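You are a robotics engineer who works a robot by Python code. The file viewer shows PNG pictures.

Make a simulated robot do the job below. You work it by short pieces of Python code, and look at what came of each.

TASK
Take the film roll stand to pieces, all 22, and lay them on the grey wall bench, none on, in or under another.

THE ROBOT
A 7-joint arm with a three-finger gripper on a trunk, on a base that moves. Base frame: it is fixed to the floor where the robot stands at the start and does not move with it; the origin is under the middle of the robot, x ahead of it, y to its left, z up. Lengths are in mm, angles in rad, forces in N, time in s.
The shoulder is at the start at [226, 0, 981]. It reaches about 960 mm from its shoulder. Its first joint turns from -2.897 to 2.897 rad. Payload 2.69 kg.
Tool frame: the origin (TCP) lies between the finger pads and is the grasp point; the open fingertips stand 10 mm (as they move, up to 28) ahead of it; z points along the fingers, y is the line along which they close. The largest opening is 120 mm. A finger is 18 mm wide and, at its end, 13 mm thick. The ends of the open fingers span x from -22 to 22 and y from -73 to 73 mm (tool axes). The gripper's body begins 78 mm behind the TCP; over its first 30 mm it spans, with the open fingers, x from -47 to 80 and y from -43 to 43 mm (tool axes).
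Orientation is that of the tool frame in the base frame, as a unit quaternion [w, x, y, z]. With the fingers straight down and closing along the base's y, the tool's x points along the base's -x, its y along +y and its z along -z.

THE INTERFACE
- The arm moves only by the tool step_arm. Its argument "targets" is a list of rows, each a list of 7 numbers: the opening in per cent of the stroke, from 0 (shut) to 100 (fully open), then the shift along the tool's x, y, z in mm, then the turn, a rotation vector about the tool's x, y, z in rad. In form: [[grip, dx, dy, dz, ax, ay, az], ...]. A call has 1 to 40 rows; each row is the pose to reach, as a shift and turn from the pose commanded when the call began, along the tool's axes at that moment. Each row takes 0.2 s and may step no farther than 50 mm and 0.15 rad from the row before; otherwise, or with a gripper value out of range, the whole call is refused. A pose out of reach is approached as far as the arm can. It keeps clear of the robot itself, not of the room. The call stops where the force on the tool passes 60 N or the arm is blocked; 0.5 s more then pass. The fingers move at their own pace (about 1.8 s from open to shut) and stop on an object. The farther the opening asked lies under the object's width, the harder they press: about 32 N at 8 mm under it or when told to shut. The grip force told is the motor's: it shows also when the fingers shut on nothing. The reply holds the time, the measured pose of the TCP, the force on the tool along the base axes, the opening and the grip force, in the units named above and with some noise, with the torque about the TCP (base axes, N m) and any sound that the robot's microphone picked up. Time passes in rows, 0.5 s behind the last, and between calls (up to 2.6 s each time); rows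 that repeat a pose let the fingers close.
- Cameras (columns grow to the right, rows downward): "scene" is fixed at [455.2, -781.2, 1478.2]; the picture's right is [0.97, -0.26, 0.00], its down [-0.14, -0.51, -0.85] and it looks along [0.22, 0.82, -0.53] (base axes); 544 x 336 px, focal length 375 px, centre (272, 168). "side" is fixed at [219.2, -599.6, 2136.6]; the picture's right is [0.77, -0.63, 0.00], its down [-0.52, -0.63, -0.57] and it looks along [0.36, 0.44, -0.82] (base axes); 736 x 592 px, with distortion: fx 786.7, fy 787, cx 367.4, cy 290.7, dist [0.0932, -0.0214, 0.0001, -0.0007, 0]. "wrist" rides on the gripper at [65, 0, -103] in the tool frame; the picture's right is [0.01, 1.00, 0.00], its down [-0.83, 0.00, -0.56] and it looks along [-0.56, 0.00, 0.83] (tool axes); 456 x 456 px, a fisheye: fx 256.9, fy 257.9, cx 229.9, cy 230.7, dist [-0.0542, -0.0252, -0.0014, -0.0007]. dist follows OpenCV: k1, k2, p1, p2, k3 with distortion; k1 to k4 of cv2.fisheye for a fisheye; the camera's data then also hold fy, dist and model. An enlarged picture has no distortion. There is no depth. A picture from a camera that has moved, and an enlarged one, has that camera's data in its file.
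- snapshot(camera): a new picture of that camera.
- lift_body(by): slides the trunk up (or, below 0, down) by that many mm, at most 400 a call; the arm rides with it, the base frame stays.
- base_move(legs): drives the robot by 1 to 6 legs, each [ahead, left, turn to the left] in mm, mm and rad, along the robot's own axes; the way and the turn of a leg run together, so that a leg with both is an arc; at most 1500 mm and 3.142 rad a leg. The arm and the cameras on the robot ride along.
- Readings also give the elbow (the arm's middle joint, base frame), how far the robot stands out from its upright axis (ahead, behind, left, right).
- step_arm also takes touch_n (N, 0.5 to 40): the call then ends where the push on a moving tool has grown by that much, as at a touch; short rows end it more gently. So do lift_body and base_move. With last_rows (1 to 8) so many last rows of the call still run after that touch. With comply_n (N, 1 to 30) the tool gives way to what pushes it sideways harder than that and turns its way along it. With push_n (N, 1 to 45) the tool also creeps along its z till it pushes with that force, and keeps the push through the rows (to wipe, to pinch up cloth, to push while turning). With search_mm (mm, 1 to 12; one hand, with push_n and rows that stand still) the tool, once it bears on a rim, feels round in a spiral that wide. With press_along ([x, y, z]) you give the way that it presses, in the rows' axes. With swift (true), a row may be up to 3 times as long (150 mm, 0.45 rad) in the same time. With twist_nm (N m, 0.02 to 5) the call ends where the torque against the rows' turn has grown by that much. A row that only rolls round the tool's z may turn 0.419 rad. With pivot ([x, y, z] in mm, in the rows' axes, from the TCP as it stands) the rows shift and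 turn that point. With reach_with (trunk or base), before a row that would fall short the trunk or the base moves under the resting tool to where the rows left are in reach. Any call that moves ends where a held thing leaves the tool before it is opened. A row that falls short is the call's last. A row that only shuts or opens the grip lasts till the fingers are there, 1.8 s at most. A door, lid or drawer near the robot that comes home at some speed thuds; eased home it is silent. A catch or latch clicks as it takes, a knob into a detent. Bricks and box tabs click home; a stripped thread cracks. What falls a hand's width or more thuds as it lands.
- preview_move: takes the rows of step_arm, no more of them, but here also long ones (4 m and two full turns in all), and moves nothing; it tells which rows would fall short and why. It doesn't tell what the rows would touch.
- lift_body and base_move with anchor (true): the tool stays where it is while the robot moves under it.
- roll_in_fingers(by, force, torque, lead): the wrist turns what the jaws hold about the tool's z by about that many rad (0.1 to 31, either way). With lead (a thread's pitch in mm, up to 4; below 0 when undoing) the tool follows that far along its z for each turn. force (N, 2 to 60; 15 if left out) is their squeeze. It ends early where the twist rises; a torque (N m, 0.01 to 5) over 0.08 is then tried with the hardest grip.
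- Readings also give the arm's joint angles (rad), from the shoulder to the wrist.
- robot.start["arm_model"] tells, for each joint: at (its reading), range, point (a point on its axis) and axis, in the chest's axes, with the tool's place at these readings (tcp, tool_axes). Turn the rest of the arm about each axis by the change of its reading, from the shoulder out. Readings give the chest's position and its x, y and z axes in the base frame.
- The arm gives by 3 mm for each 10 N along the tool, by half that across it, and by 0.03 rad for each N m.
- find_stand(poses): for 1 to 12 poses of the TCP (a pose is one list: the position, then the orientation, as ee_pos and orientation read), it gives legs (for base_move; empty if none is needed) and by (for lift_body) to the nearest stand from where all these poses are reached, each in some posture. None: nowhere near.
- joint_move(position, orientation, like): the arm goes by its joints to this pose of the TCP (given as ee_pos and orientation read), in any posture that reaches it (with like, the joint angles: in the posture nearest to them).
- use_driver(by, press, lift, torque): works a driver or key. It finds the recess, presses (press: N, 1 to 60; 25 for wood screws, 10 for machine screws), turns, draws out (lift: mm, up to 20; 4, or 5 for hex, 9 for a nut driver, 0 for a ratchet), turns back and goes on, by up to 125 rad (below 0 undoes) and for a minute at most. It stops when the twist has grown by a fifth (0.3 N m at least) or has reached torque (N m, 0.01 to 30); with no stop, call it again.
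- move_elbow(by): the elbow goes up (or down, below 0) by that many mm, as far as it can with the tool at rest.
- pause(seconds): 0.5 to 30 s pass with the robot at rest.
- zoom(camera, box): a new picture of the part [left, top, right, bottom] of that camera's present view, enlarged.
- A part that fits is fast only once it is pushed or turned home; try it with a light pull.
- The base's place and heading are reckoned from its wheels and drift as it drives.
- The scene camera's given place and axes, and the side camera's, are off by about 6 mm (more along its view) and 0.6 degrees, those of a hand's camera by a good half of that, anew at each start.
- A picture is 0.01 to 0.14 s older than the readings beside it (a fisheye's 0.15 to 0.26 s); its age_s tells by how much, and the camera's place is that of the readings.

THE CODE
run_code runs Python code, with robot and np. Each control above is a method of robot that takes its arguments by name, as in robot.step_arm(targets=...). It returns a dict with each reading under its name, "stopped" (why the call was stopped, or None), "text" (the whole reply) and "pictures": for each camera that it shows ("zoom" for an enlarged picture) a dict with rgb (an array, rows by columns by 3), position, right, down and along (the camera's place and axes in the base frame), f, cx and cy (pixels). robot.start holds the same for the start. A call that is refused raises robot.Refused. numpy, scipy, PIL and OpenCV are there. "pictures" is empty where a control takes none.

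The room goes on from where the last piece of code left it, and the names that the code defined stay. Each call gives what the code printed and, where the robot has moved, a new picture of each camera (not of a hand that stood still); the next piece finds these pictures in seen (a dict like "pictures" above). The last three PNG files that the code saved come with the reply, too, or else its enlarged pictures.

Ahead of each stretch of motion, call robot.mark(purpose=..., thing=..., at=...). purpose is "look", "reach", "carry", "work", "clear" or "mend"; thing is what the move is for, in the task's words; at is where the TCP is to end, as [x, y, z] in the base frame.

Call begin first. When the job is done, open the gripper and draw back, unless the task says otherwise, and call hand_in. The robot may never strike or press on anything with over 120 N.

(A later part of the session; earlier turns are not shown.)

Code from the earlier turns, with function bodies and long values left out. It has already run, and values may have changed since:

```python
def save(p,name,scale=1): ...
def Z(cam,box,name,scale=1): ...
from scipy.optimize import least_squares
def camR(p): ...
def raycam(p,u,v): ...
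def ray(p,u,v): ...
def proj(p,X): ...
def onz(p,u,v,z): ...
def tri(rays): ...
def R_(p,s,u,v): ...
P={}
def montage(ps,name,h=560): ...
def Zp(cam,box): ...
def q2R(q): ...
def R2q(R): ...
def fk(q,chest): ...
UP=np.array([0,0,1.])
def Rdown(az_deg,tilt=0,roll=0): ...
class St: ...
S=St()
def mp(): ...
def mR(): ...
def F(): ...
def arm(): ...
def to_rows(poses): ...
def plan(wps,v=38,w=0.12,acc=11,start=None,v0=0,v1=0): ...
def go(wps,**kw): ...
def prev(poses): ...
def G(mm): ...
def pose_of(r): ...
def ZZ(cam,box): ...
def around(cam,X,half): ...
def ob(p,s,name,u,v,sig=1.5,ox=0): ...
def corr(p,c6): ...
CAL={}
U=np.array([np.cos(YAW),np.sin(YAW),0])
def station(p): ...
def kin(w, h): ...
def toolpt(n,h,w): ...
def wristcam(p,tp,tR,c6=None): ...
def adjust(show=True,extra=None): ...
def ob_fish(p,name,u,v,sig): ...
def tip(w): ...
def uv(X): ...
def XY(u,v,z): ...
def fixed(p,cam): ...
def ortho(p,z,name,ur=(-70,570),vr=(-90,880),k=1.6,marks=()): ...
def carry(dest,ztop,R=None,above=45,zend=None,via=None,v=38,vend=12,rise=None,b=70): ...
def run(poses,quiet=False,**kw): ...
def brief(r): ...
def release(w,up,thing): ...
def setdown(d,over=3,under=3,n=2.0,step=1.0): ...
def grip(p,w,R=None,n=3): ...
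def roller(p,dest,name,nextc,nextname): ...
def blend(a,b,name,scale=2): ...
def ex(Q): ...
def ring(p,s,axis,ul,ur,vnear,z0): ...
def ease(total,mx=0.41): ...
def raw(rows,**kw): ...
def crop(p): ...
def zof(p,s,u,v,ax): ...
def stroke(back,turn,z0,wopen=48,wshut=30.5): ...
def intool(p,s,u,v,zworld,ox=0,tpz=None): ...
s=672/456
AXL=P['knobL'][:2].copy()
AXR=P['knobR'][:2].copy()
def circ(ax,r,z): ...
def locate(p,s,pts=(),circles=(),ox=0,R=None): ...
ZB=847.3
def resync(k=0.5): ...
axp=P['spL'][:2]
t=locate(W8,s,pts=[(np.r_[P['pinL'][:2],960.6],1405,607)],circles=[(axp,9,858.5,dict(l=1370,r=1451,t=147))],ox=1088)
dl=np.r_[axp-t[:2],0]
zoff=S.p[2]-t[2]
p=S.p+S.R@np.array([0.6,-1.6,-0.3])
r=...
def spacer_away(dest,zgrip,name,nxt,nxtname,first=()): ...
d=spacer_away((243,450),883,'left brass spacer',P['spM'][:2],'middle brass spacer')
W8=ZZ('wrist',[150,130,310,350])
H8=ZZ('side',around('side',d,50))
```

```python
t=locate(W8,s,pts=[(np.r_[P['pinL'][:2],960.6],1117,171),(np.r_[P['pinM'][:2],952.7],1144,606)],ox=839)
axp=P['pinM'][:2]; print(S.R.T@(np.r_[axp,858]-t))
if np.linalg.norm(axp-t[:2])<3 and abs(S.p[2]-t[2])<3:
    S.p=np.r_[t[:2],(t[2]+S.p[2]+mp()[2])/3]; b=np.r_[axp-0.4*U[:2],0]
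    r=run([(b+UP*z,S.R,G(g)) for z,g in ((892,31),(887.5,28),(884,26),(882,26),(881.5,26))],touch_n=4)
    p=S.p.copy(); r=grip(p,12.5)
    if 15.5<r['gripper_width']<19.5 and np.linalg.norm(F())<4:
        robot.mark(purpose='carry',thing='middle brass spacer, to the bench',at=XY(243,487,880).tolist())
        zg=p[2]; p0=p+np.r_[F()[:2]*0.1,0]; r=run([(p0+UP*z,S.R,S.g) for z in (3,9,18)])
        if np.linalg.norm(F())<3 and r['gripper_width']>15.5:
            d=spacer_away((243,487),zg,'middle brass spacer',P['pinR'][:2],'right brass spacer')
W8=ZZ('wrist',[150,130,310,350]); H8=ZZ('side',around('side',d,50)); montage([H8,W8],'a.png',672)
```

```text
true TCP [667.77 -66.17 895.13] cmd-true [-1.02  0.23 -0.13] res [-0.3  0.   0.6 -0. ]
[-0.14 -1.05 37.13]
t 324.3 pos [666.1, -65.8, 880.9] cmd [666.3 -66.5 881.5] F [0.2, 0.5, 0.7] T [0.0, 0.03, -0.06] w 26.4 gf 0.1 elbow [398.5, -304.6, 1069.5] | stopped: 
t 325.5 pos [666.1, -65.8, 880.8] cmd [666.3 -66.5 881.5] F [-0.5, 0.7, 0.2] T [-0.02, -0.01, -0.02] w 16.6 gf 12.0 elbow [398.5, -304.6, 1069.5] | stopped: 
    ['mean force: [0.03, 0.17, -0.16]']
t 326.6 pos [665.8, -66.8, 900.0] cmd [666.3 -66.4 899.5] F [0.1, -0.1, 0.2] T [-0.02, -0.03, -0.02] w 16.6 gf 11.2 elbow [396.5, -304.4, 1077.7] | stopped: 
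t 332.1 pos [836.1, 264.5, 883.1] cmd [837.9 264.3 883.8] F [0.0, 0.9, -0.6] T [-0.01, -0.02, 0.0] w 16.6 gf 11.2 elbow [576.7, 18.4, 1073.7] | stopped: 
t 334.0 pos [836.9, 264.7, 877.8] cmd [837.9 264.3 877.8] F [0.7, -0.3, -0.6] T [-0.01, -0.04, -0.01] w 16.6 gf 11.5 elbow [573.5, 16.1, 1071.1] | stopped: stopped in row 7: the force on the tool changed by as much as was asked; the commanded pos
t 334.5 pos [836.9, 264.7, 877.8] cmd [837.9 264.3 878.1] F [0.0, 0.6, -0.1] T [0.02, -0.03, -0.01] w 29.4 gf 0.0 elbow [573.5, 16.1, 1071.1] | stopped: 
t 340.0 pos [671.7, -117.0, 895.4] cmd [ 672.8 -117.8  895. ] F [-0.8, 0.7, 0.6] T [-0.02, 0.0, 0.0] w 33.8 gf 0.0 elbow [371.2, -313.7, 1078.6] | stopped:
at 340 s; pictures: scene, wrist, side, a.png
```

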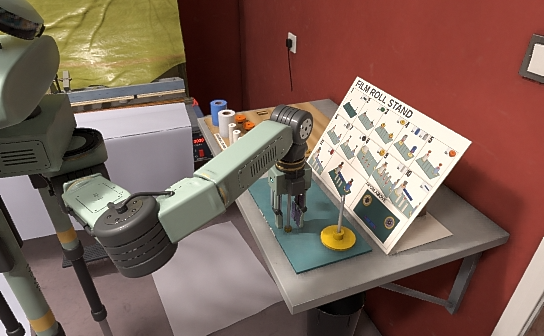

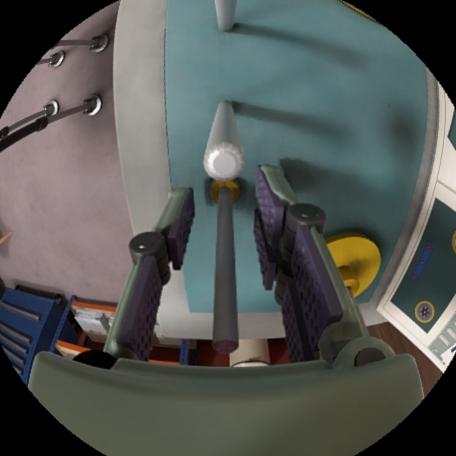

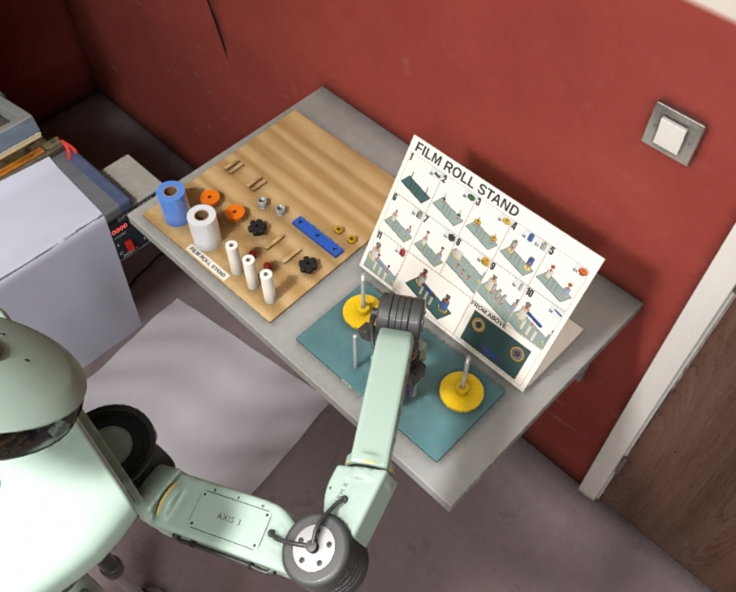

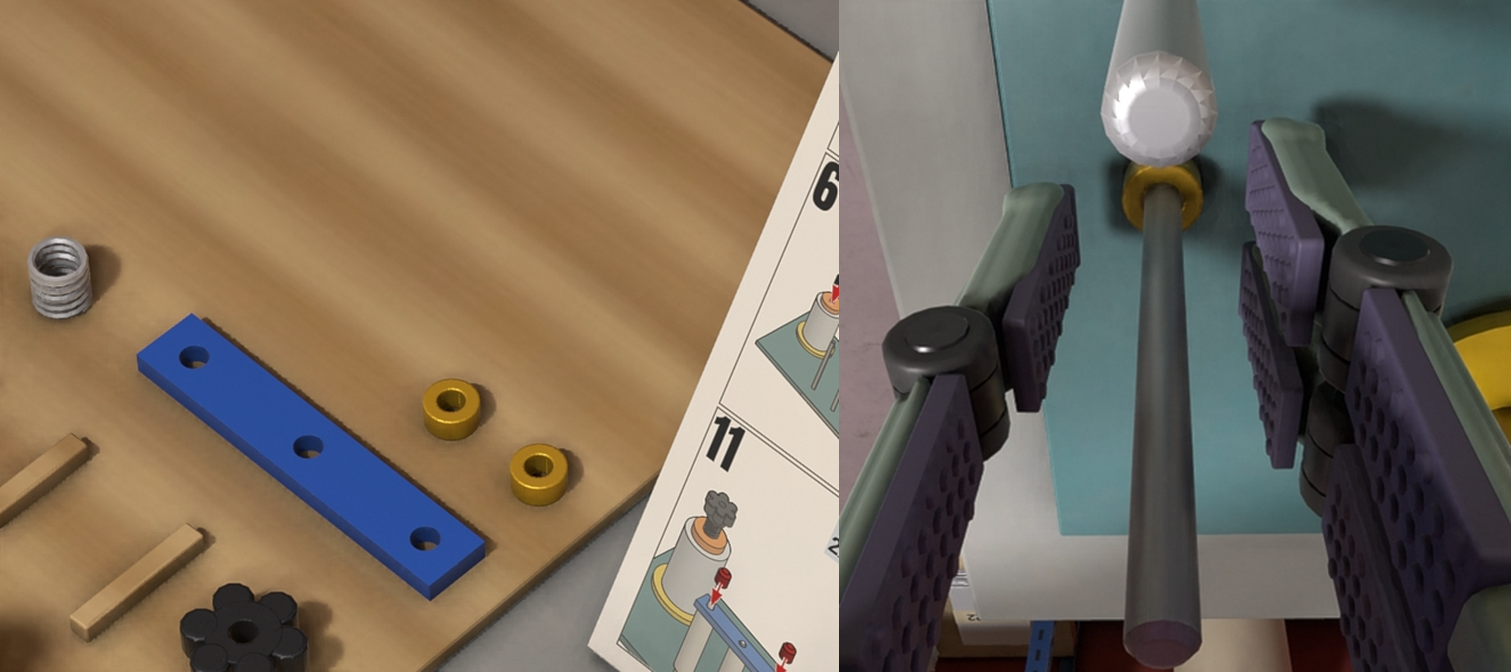

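```python
t=locate(W8,s,pts=[(np.r_[P['pinR'][:2],960.6],1163,646),(np.r_[P['pinM'][:2],952.7],1159,116)],circles=[(P['pinR'][:2],9,858.5,dict(l=1122,r=1203))],ox=839)
axp=P['pinR'][:2]; print(S.R.T@(np.r_[axp,858]-t))
if np.linalg.norm(axp-t[:2])<3 and abs(S.p[2]-t[2])<3:
    S.p=np.r_[t[:2],(t[2]+S.p[2]+mp()[2])/3]; b=np.r_[axp-0.4*U[:2],0]
    r=run([(b+UP*z,S.R,G(g)) for z,g in ((892.5,31),(888.5,28),(886,26))])
    r=run([(b+UP*z,S.R,G(26)) for z in np.arange(885,879.9,-0.8)],touch_n=2.0)
    p=S.p+UP*0.2; r=grip(p,12.5)
    if 15.5<r['gripper_width']<19.5 and np.linalg.norm(F())<4:
        robot.mark(purpose='carry',thing='right brass spacer, to the bench',at=XY(243,524,881).tolist())
        zg=p[2]; p0=p+np.r_[F()[:2]*0.1,0]; r=run([(p0+UP*z,S.R,S.g) for z in (3,9,18)])
        if np.linalg.norm(F())<3 and r['gripper_width']>15.5:
            d=spacer_away((243,524),zg,'right brass spacer',None,None)
W8=ZZ('wrist',[150,130,310,290]); H8=ZZ('scene',[315,185,365,255]); montage([H8,W8],'a.png',672); arm()
```

```text
true TCP [ 672.13 -116.56  899.5 ] cmd-true [ 0.71 -1.23 -4.5 ] res [-1.5 -0.   0.6  0.   0.7  0.8]
[-1.3   0.56 41.5 ]
q [1.232, 1.82, -1.363, 1.873, -1.274, 1.686, -1.007] elbow [371.2, -313.7, 1078.6] chest [126.2, 0.1, 982.8] dR [-0.23 -0.26 -0.27]
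at 340 s; pictures: a.png
```

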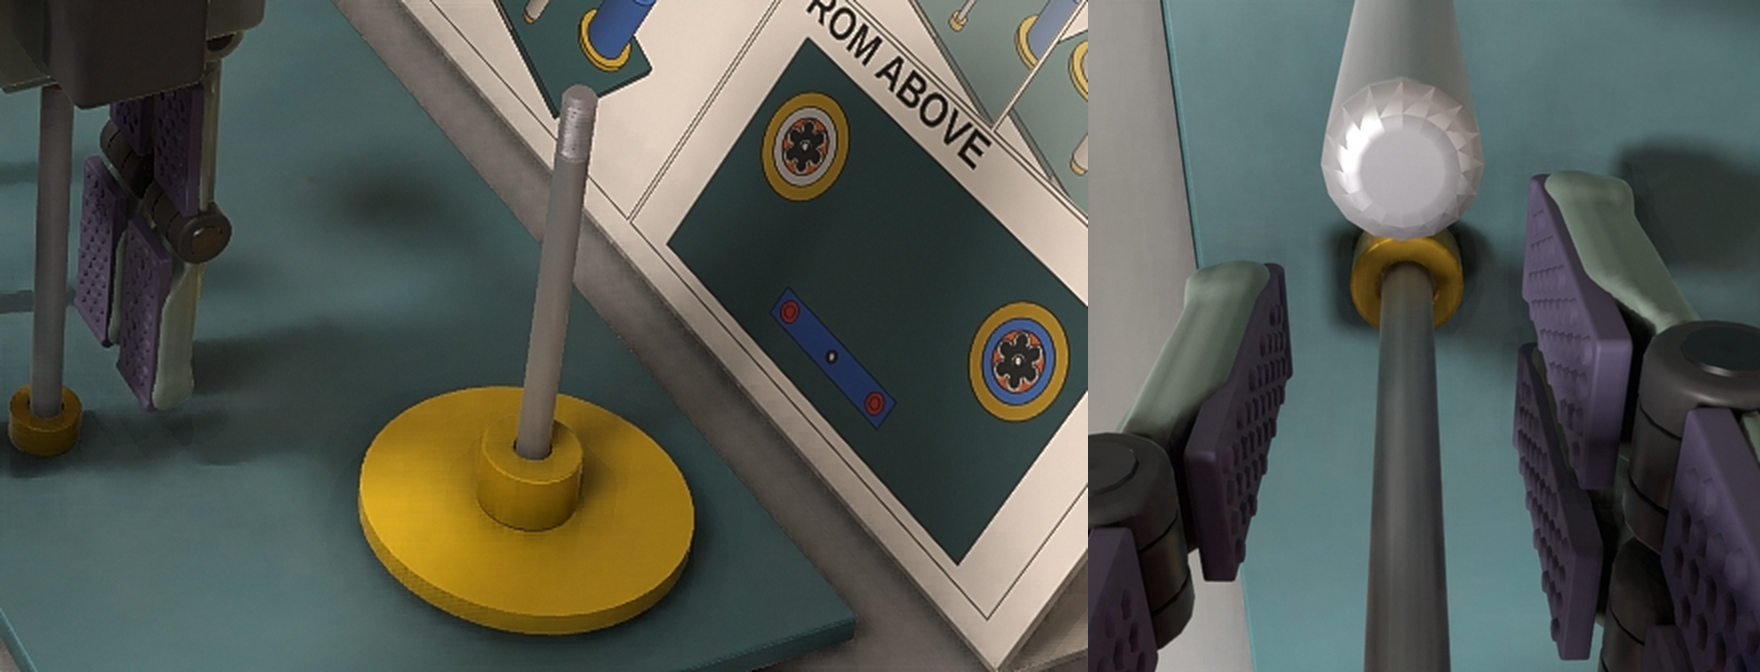

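```python
def scene_locate(p,s,name,u,v,ox=0):
    X=toolpt(name,CAL['h10'],S.r['gripper_width']); q=fixed(p,p['cam'])
    def f(x):
        return list(proj(q,np.array([x[0],S.p[1],x[1]])+mR()@X)*s-[u-ox+.5,v+.5])
    return least_squares(f,[S.p[0],S.p[2]]).x
print(scene_locate(H8,2,'k2-',206,238), S.p, mp())
W8n=ZZ('wrist',[150,130,310,350]); print(W8n['age_s'], np.abs(W8n['rgb'].astype(int)-0).mean())
montage([W8n],'b.png',672)
print(fk(S.r['joint angles'],np.array(S.r['chest position']))[0])
```

```text
[672.82 896.8 ] [ 672.84 -117.79  895.  ] [ 671.7 -117.   895.4]
0.197 82.17246813121986
[ 672.47 -116.97  895.96]
at 340 s; pictures: b.png
```

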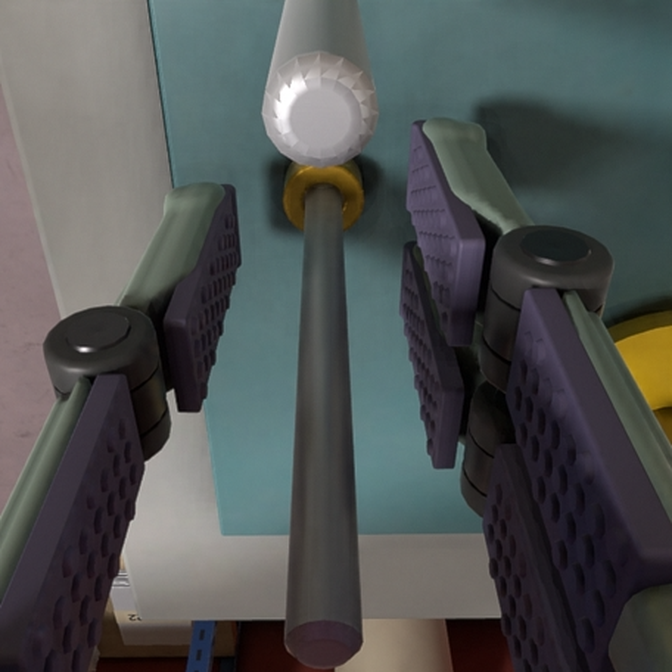

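```python
S.p=np.r_[t[:2],895.5]; b=np.r_[axp-0.4*U[:2],0]
r=run([(b+UP*z,S.R,G(g)) for z,g in ((892.5,31),(888.5,28),(886,26))])
r=run([(b+UP*z,S.R,G(26)) for z in np.arange(885,879.9,-0.8)],touch_n=2.0)
p=S.p+UP*0.2; r=grip(p,12.5)
if 15.5<r['gripper_width']<19.5 and np.linalg.norm(F())<4:
    robot.mark(purpose='carry',thing='right brass spacer, to the bench',at=XY(243,524,881).tolist())
    zg=p[2]; p0=p+np.r_[F()[:2]*0.1,0]; r=run([(p0+UP*z,S.R,S.g) for z in (3,9,18)])
    if np.linalg.norm(F())<3 and r['gripper_width']>15.5:
        d=spacer_away((243,524),zg,'right brass spacer',None,None)
W8=ZZ('wrist',[150,130,310,290]); H8=ZZ('scene',[315,185,365,255]); montage([H8,W8],'a.png',672); arm()
```

```text
t 340.9 pos [671.8, -119.4, 888.6] cmd [ 672.4 -117.8  886. ] F [0.4, 0.6, 0.5] T [0.0, 0.03, -0.01] w 25.7 gf 0.1 elbow [370.9, -317.8, 1075.6] | stopped: 
t 342.8 pos [671.9, -119.4, 883.2] cmd [ 672.4 -117.8  883.2] F [0.8, 0.0, -0.3] T [0.0, -0.01, 0.0] w 25.7 gf 0.1 elbow [371.6, -317.6, 1071.1] | stopped: stopped in row 7: the force on the tool changed by as much as was asked; the commanded pos
t 343.8 pos [672.0, -119.4, 883.2] cmd [ 672.4 -117.8  883.4] F [0.0, 0.7, -0.8] T [0.02, -0.02, 0.03] w 16.6 gf 12.2 elbow [371.6, -317.6, 1071.1] | stopped: 
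    ['mean force: [-0.15, 0.27, 0.33]']
t 344.7 pos [672.3, -119.4, 900.8] cmd [ 672.4 -117.8  901.4] F [-2.4, 0.2, -1.3] T [0.04, 0.02, 0.02] w 16.6 gf 11.9 elbow [372.9, -313.6, 1081.3] | stopped: 
t 350.5 pos [833.3, 299.1, 884.8] cmd [833.6 301.  885.7] F [0.6, 0.2, -0.7] T [-0.02, -0.02, -0.01] w 16.5 gf 12.1 elbow [570.9, 51.5, 1070.5] | stopped: 
t 352.4 pos [833.2, 298.5, 880.9] cmd [833.6 301.  880.9] F [-0.1, 0.3, 0.2] T [0.0, -0.02, 0.0] w 16.5 gf 12.0 elbow [572.3, 49.4, 1072.5] | stopped: stopped in row 7: the force on the tool changed by as much as was asked; the commanded pos
t 352.9 pos [833.2, 298.5, 880.9] cmd [833.6 301.  881.2] F [0.2, -0.7, -0.1] T [0.04, 0.0, -0.01] w 29.4 gf 0.0 elbow [572.3, 49.4, 1072.5] | stopped: 
q [-0.049, 1.833, -1.686, 0.81, -1.309, 1.669, -0.834] elbow [572.3, 49.4, 1072.5] chest [126.1, 0.1, 982.3] dR [-0.23 -0.26 -0.27]
at 353 s; pictures: scene, wrist, side, a.png
```

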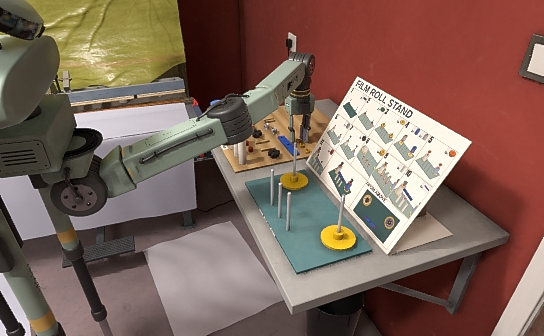

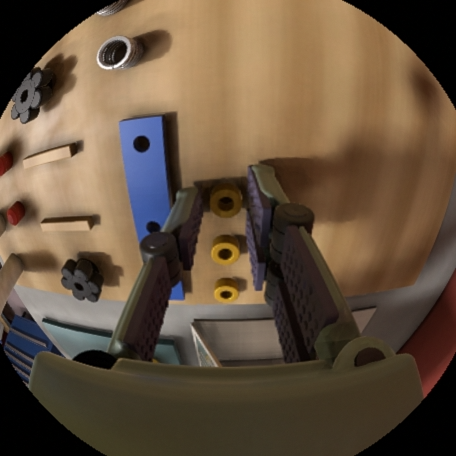

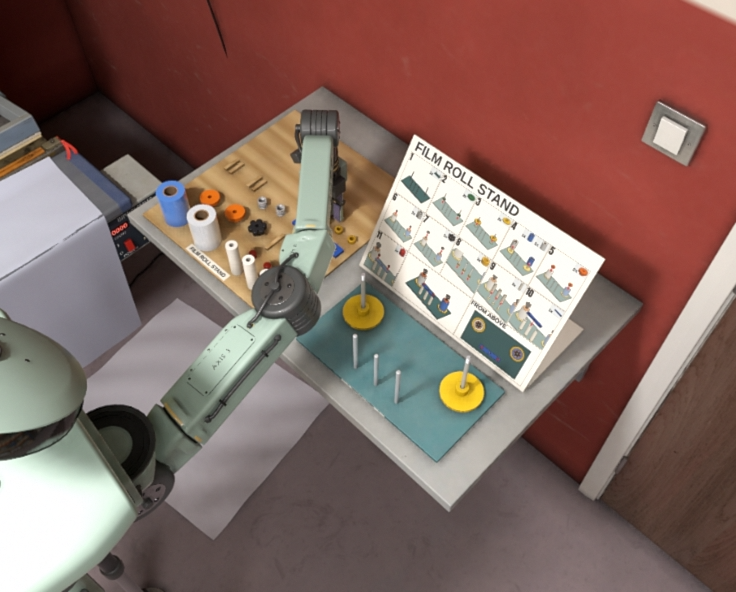

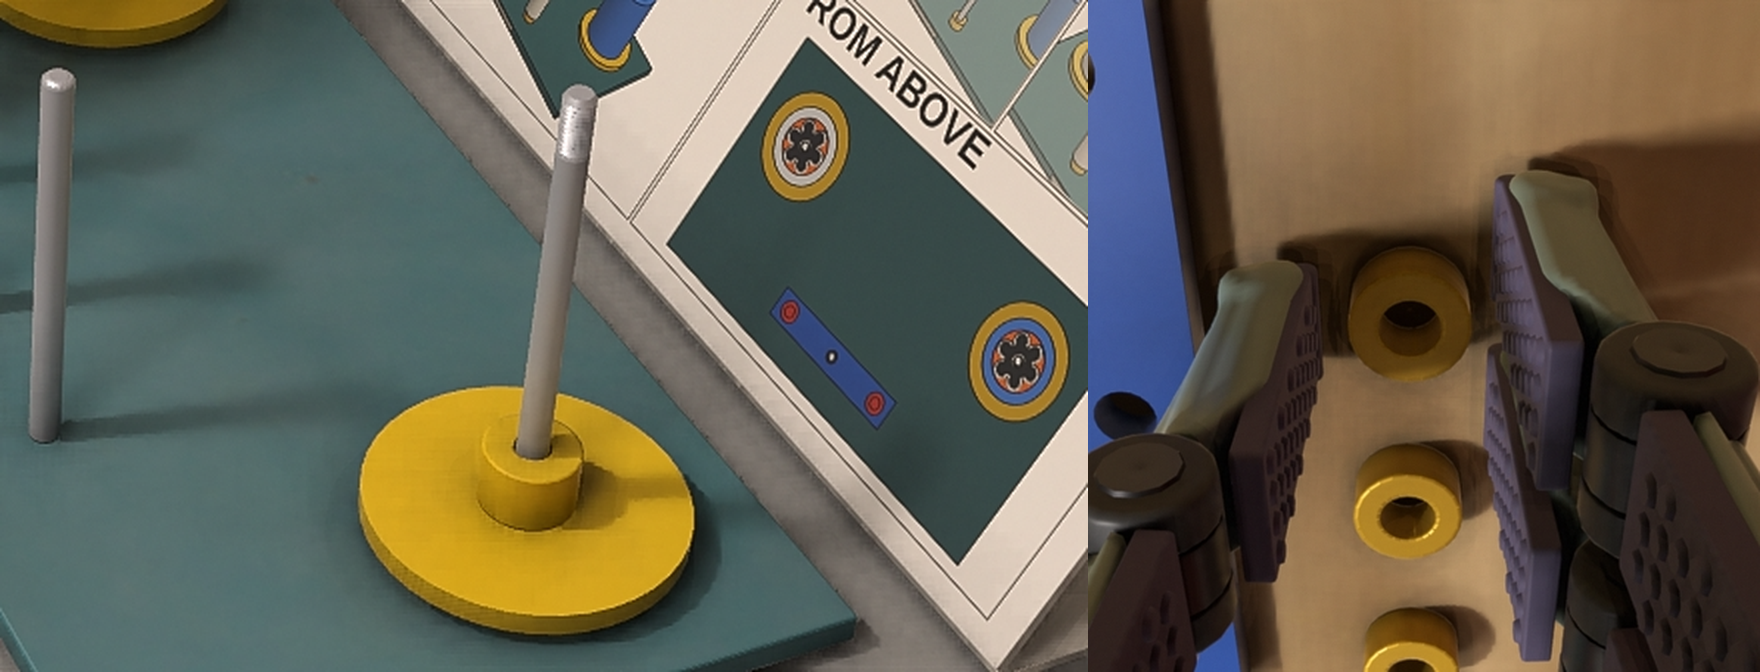

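```python
TIP=28.3
def azv(a): return np.array([np.cos(np.radians(a)),np.sin(np.radians(a)),0])
def plat_pose(ax,az,th=16,w0=4.5,zsurf=860.5,c=1.5):
    R=Rdown(az,-th); Tc=np.r_[ax,zsurf+c+22*np.sin(np.radians(th))]-w0*azv(az)
    return Tc-TIP*R[:,2],R
pg,RP=plat_pose(AXL,60); print(pg,RP)
for z in (868,877,982): print(z,RP.T@(np.r_[AXL,z]-pg))
wp=[dict(p=S.p+UP*120,b=70,v=30),dict(p=pg+UP*165,R=RP,b=32,g=G(40)),dict(p=pg+UP*22,v=22),dict(p=pg+UP*20,v=2)]
ps=plan(wp,acc=9); print(len(ps)); prev(ps)
lowest=lambda p,R,w=40: min((p+R@np.array([x,y,TIP]))[2] for x in (-22,22) for y in (-w/2-13,w/2+13))
for p,R,g in ps: print(np.round(uv(p)),round(lowest(p,R)),np.round(R.T@(np.r_[AXL,982]-p)))
dests={'pl1':(XY(312,492,0)[:2],32),'pl2':(XY(280,610,0)[:2],38)}
for k,(a,az) in dests.items():
    p,R=plat_pose(a,az,zsurf=ZB+6.3); print(k,p,np.linalg.norm(p-235*R[:,2]-np.array([226,0,982]))); prev([(p+UP*100,R,30),(p,R,30)])
```

```text
[739.57  57.5  895.27] [[ 0.48  0.87  0.14]
 [ 0.83 -0.5   0.24]
 [ 0.28  0.   -0.96]]
868 [ 4.31 -0.   29.6 ]
877 [ 6.79 -0.   20.95]
982 [ 35.73  -0.   -79.98]
22
every row is in reach
[243. 524. 887.] 859 [-221. -114.  -95.]
[243. 524. 902.] 874 [-221. -114.  -80.]
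[243. 524. 925.] 897 [-221. -114.  -57.]
[242. 522. 953.] 924 [-220. -113.  -30.]
[239. 516. 976.] 947 [-215. -105.   -9.]
[232. 503. 994.] 965 [-206.  -92.    7.]
[ 220.  481. 1010.] 981 [-189.  -71.   18.]
[ 204.  451. 1020.] 989 [-163.  -45.   23.]
[ 188.  419. 1028.] 996 [-133.  -24.   29.]
[ 171.  387. 1036.] 1004 [-102.   -9.   38.]
[ 154.  355. 1044.] 1012 [-70.  -0.  49.]
[ 138.  324. 1052.] 1019 [-39.   3.  63.]
[ 127.  304. 1053.] 1020 [-18.   2.  69.]
[ 122.  295. 1043.] 1010 [-7.  0. 61.]
[ 121.  293. 1025.] 992 [ 0. -0. 45.]
[ 121.  293. 1003.] 970 [ 6. -0. 24.]
[121. 293. 982.] 949 [12. -0.  3.]
[121. 293. 961.] 927 [ 18.  -0. -17.]
[121. 293. 940.] 906 [ 24.  -0. -37.]
[121. 293. 924.] 891 [ 28.  -0. -52.]
[121. 293. 917.] 884 [ 30.  -0. -59.]
[121. 293. 915.] 882 [ 30.  -0. -61.]
pl1 [895.42 270.78 888.37] 671.5601943411227
every row is in reach
pl2 [850.61 383.18 888.37] 681.4139120566481
every row is in reach
at 353 s; pictures: scene, wrist, side
```

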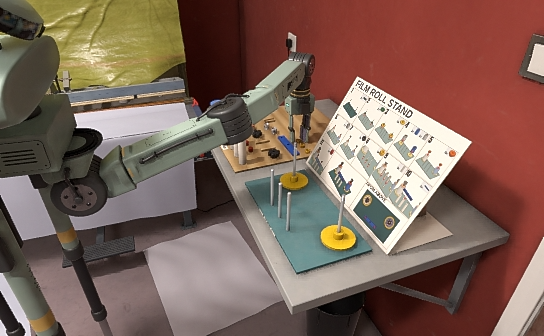

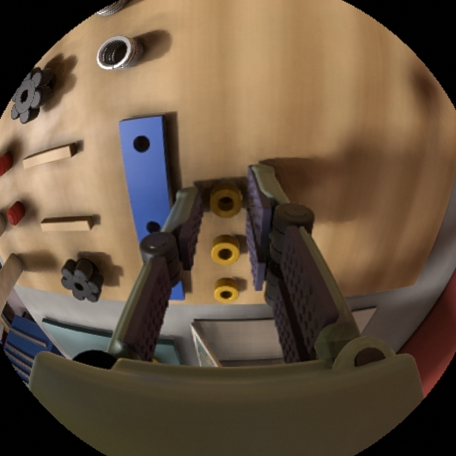

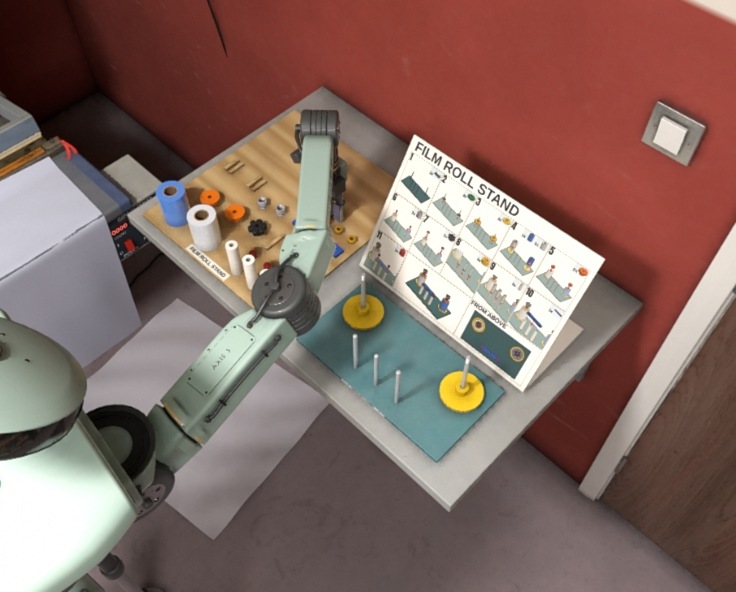

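```python
robot.mark(purpose='reach',thing='left yellow platter',at=pg.tolist())
ps=plan([dict(p=S.p+UP*120,b=70,v=30),dict(p=pg+UP*165,R=RP,b=32,g=G(40)),dict(p=pg+UP*15,v=22)],acc=9)
ps+=[(pg+UP*14,RP,G(40)),(pg+UP*13.7,RP,G(40))]
r=run(ps); arm()
W8=ZZ('wrist',[150,130,310,330]); H8=ZZ('scene',[262,130,322,200]); montage([H8,W8],'a.png',672)
```

```text
t 357.9 pos [739.3, 55.9, 908.6] cmd [739.6  57.5 909. ] F [0.3, -0.5, -0.6] T [0.02, 0.01, 0.0] w 39.2 gf 0.1 elbow [462.6, -258.7, 1074.3] | stopped: 
q [0.93, 1.803, -1.36, 1.798, -1.262, 1.442, -0.134] elbow [462.6, -258.7, 1074.3] chest [126.1, 0.1, 982.6] dR [-0.32 -0.   -0.17]
at 358 s; pictures: scene, wrist, side, a.png
```

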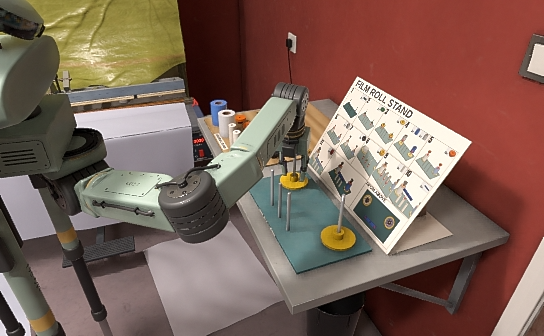

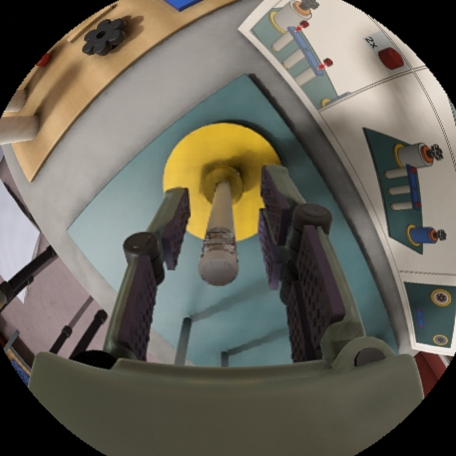

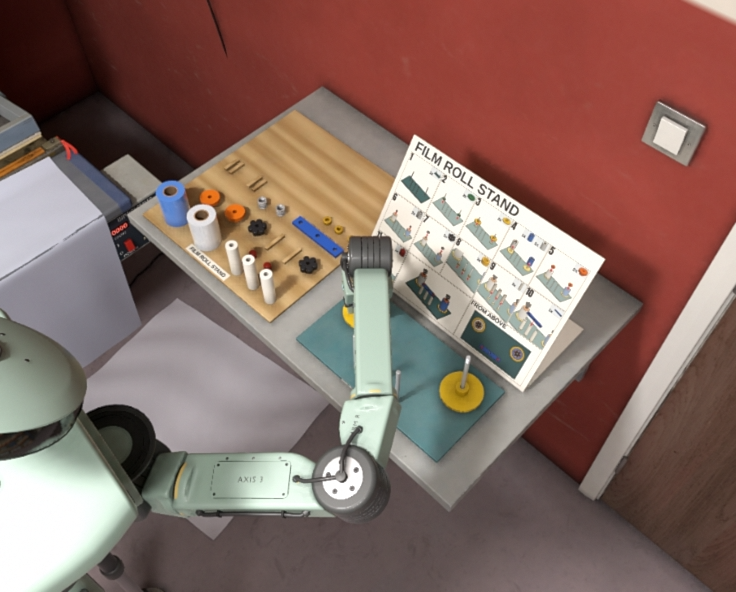

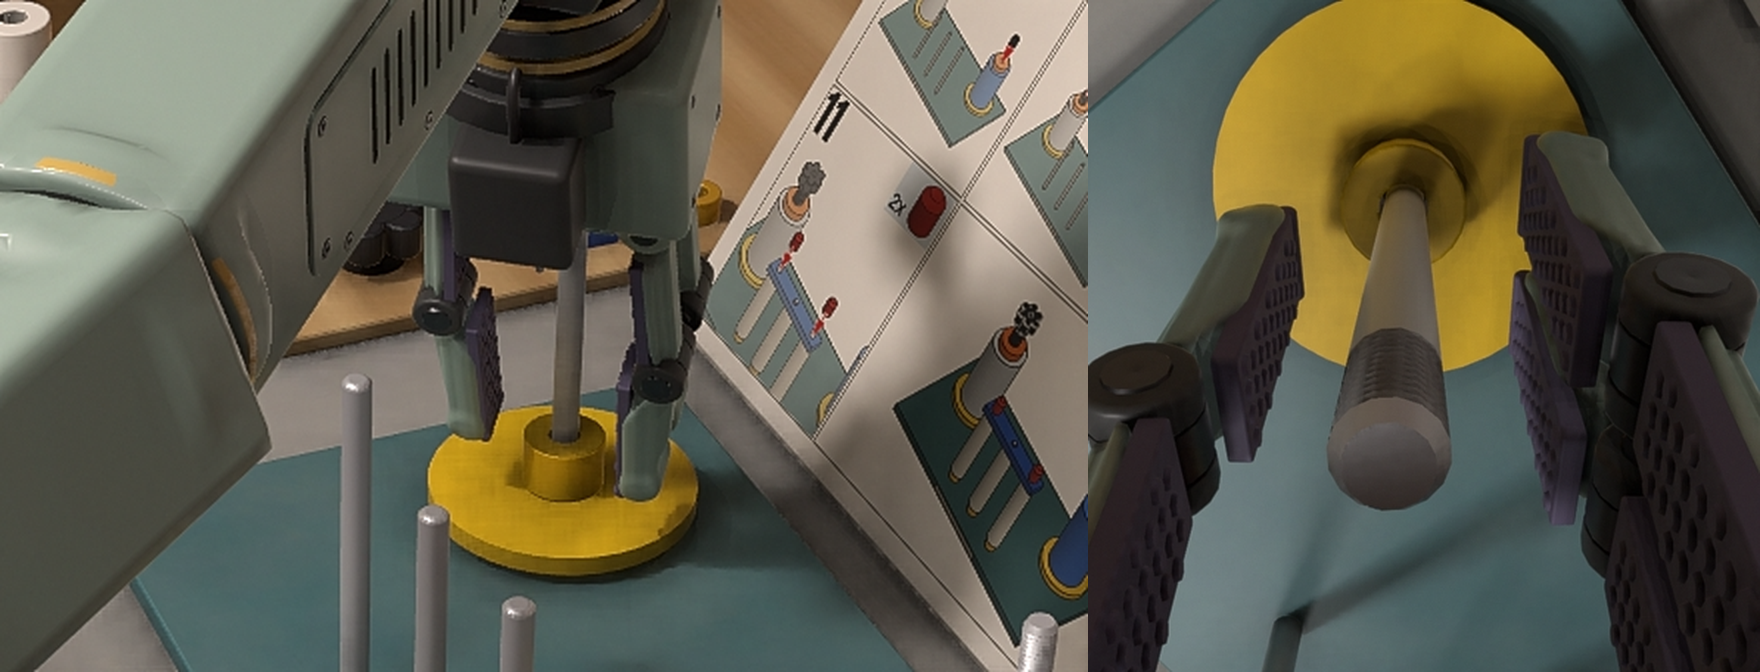

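```python
t=locate(W8,s,pts=[(np.r_[AXL,982],1387,462)],circles=[(AXL,11.9,876.7,dict(l=1343,r=1466,t=146)),(AXL,39.8,860.3,dict(l=1213))],ox=1088)
print('spindle top in tool',mR().T@(np.r_[AXL,982]-t),'hub',mR().T@(np.r_[AXL,872]-t))
if np.linalg.norm(S.p-t)<3.5:
    S.p=np.r_[t[:2],(t[2]+mp()[2])/2]
    r=run([(pg+UP*z,RP,G(g)) for z,g in ((11,38),(7,35),(4,33),(2,33),(.8,33),(0,33))],touch_n=3)
    p=S.p.copy(); r=grip(p,17)
W8=ZZ('wrist',[150,130,310,330]); H8=ZZ('scene',[272,155,312,195]); montage([H8,W8],'a.png',672)
```

```text
true TCP [739.39  55.68 911.04] cmd-true [ 0.18  1.83 -2.08] res [ 0.2  0.1 -1.8  0.2 -0.3  1.2]
spindle top in tool [ 32.99  -0.3  -64.36] hub [ 2.67 -0.99 41.38]
t 359.6 pos [740.5, 59.4, 894.5] cmd [739.6  57.5 895.3] F [-0.5, -0.2, -0.1] T [-0.03, -0.01, 0.03] w 32.8 gf 0.0 elbow [459.6, -260.2, 1066.5] | stopped: 
t 360.8 pos [740.5, 59.4, 894.4] cmd [739.6  57.5 895.3] F [-0.2, 0.5, 1.0] T [0.03, -0.01, 0.04] w 23.7 gf 24.2 elbow [459.6, -260.2, 1066.5] | stopped: 
    ['mean force: [0.04, 0.0, 0.05]']
at 361 s; pictures: scene, wrist, side, a.png
```

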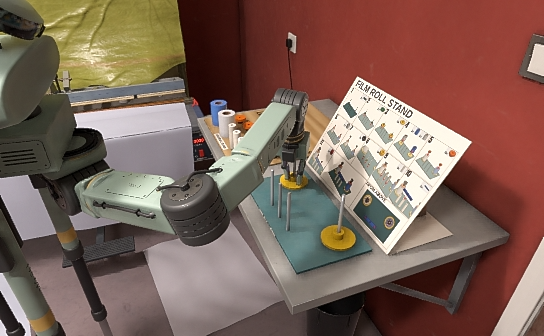

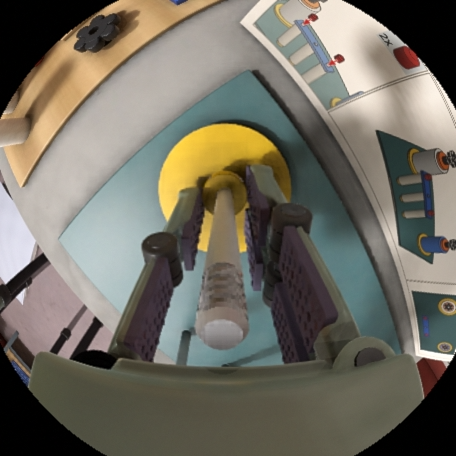

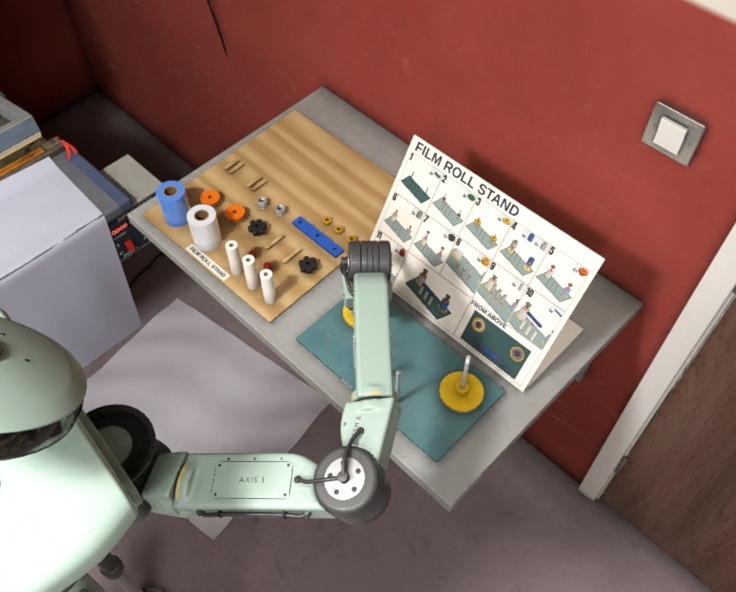

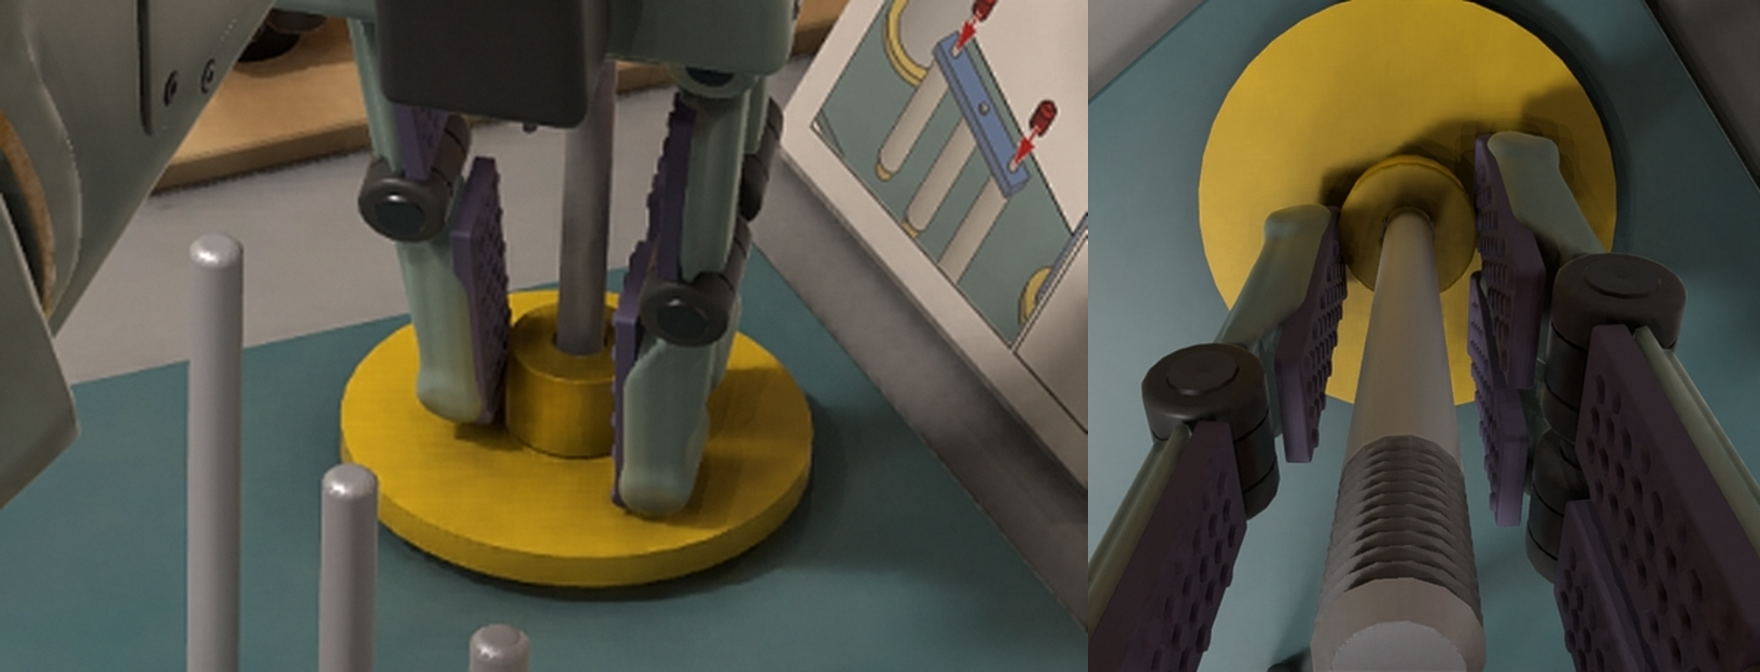

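```python
pd,RD=plat_pose(XY(312,492,0)[:2],32,zsurf=ZB+6.3)
robot.mark(purpose='carry',thing='left yellow platter, to the bench',at=pd.tolist())
r=run([(p+UP*z,S.R,S.g) for z in (3,9,18)])
if np.linalg.norm(F())<3.5:
    r=go([dict(p=p+UP*142,v=20)],acc=8)
W8=ZZ('wrist',[150,110,310,290]); H8=ZZ('scene',[265,125,325,195]); WS=ZZ('scene',[282,174,308,192]); montage([H8,W8],'a.png',672); save(WS,'b.png',2)
```

```text
t 361.8 pos [738.9, 58.6, 913.2] cmd [739.6  57.5 913.3] F [0.0, 0.2, -0.7] T [-0.01, -0.02, 0.02] w 23.7 gf 24.1 elbow [464.9, -261.1, 1076.8] | stopped: 
t 363.9 pos [738.6, 58.7, 1035.8] cmd [ 739.6   57.5 1037.3] F [0.8, 0.3, 0.1] T [-0.01, 0.01, 0.04] w 23.7 gf 19.3 elbow [462.5, -230.6, 1133.1] | stopped:
at 364 s; pictures: scene, wrist, side, a.png, b.png
```

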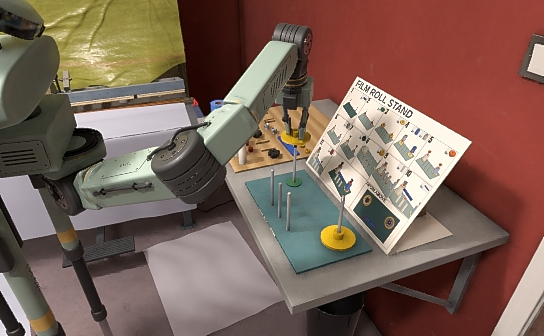

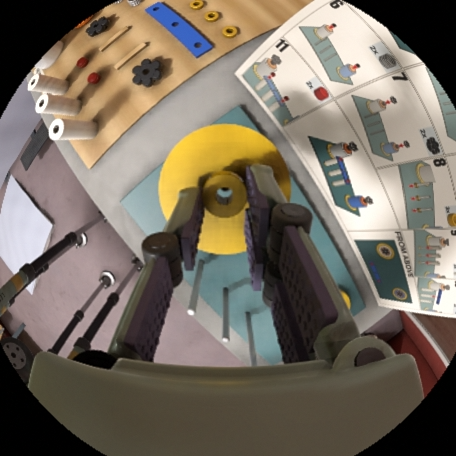

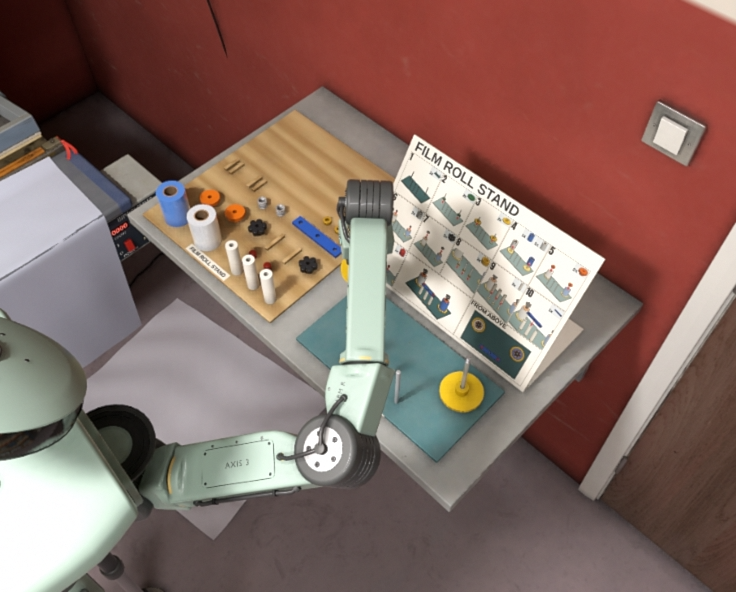

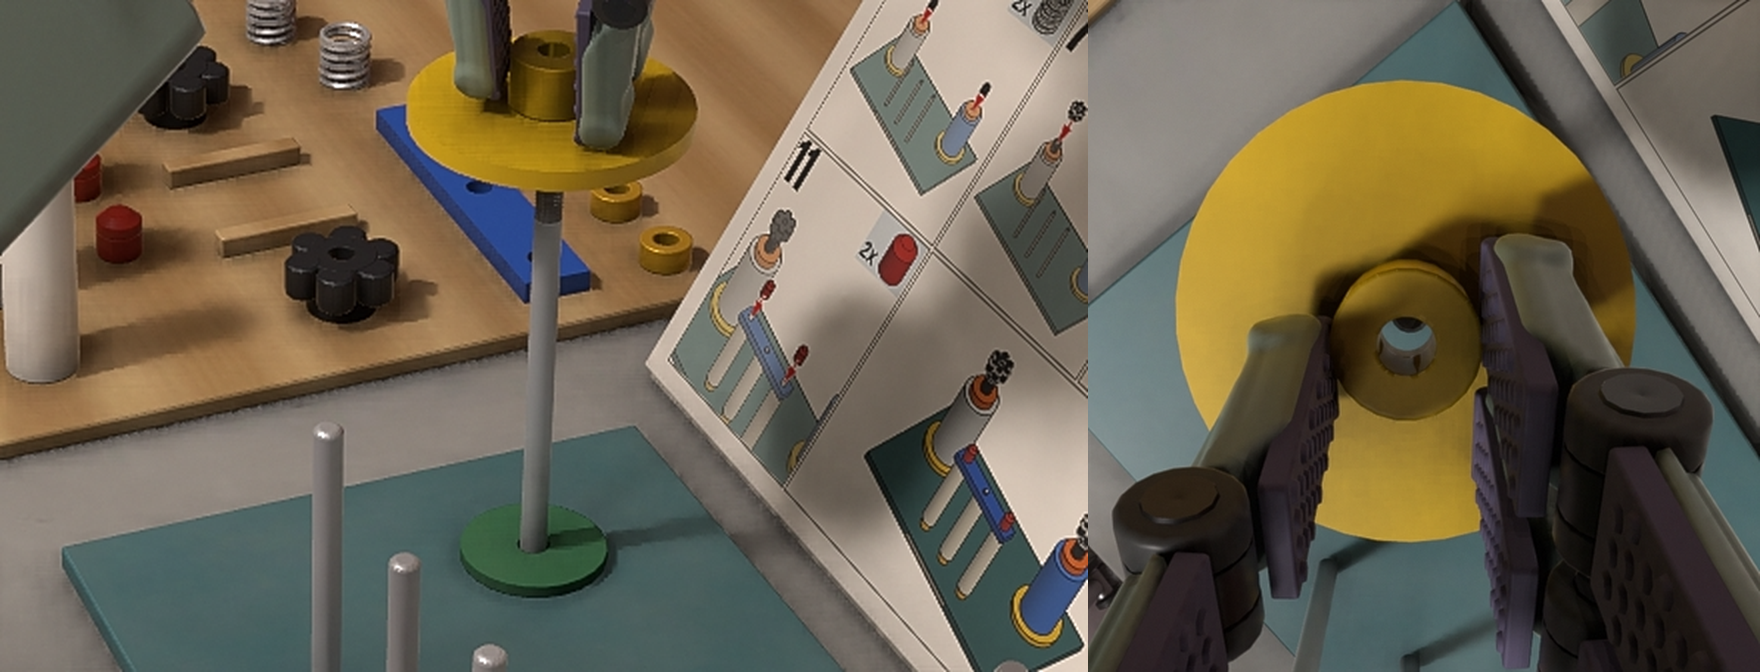

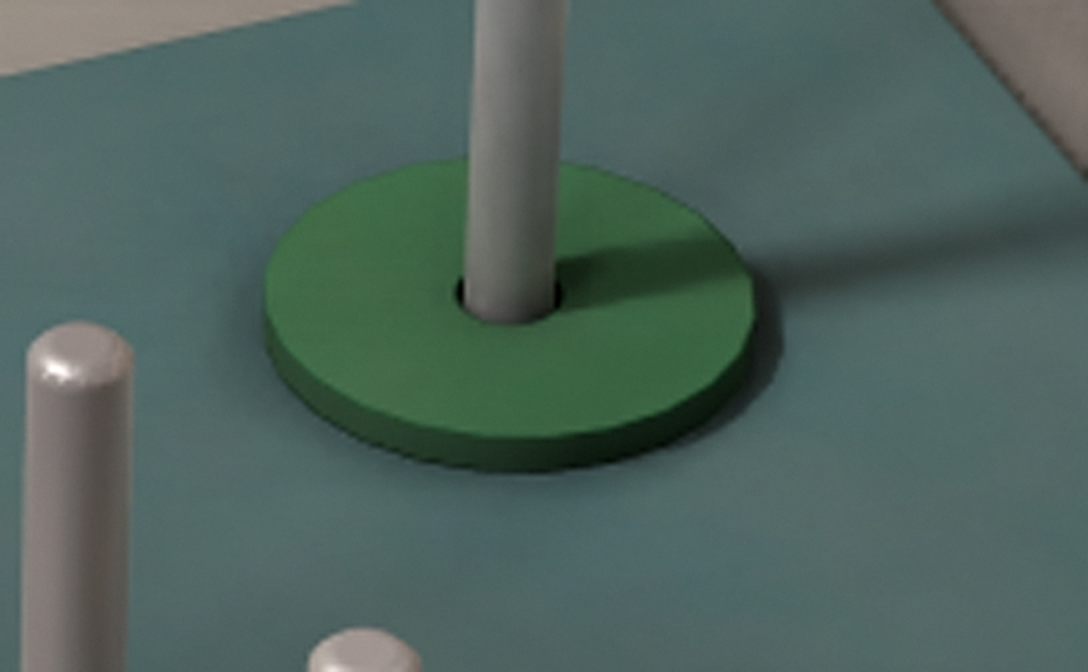

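```python
print(ring(WS,2,AXL,264,754,437,853),ring(WS,2,AXL,265,753,474,849))
r=go([dict(p=XY(160,440,1040),b=70),dict(p=np.r_[pd[:2],1000],R=RD,b=70),dict(p=pd+UP*4,v=26)],acc=9)
r=setdown(pd,under=4,n=2.0)
if r['stopped']:
    print(S.p[2]-pd[2])
    robot.mark(purpose='clear',thing='left yellow platter',at=S.p.tolist())
    run([(S.p+UP*.3,S.R,G(38))])
    pg,RP=plat_pose(AXR,50)
    robot.mark(purpose='reach',thing='right yellow platter',at=pg.tolist())
    ps=plan([dict(p=S.p+UP*115,b=75,v=30),dict(p=XY(150,430,1050),b=70),dict(p=pg+UP*165,R=RP,b=32,g=G(40)),dict(p=pg+UP*15,v=22)],acc=9)
    ps+=[(pg+UP*14,RP,G(40)),(pg+UP*13.7,RP,G(40))]
    print(len(ps)); r=run(ps); arm()
W8=ZZ('wrist',[150,130,310,330]); H8=ZZ('side',around('side',pd,55)); montage([H8,W8],'a.png',672)
```

```text
[ 21.73 854.35] [ 21.69 850.36]
t 367.6 pos [894.7, 271.6, 890.7] cmd [895.4 270.8 892.4] F [-0.1, -0.7, 0.1] T [0.03, 0.03, 0.0] w 23.7 gf 19.3 elbow [577.0, -5.4, 1069.2] | stopped: 
t 369.1 pos [895.0, 271.0, 888.2] cmd [895.4 270.8 888.2] F [-0.6, 0.6, -0.6] T [0.02, -0.02, 0.0] w 23.7 gf 19.7 elbow [578.4, -7.4, 1066.8] | stopped: stopped in row 5: the force on the tool changed by as much as was asked; the commanded pos
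-0.16772782302825817
t 369.6 pos [895.0, 271.0, 888.2] cmd [895.4 270.8 888.5] F [-0.2, -0.4, -0.2] T [0.0, 0.04, 0.01] w 38.1 gf 0.0 elbow [578.4, -7.4, 1066.8] | stopped: 
31
t 375.9 pos [767.9, -188.1, 910.9] cmd [ 767.3 -188.1  909. ] F [-0.6, 0.4, -0.4] T [0.0, 0.0, 0.01] w 39.4 gf 0.1 elbow [392.4, -317.0, 1022.2] | stopped: 
q [1.185, 1.653, -1.262, 1.503, -1.365, 1.639, -0.508] elbow [392.4, -317.0, 1022.2] chest [126.1, 0.8, 985.0] dR [ 0.1   0.14 -0.17]
at 376 s; pictures: scene, wrist, side, a.png
```

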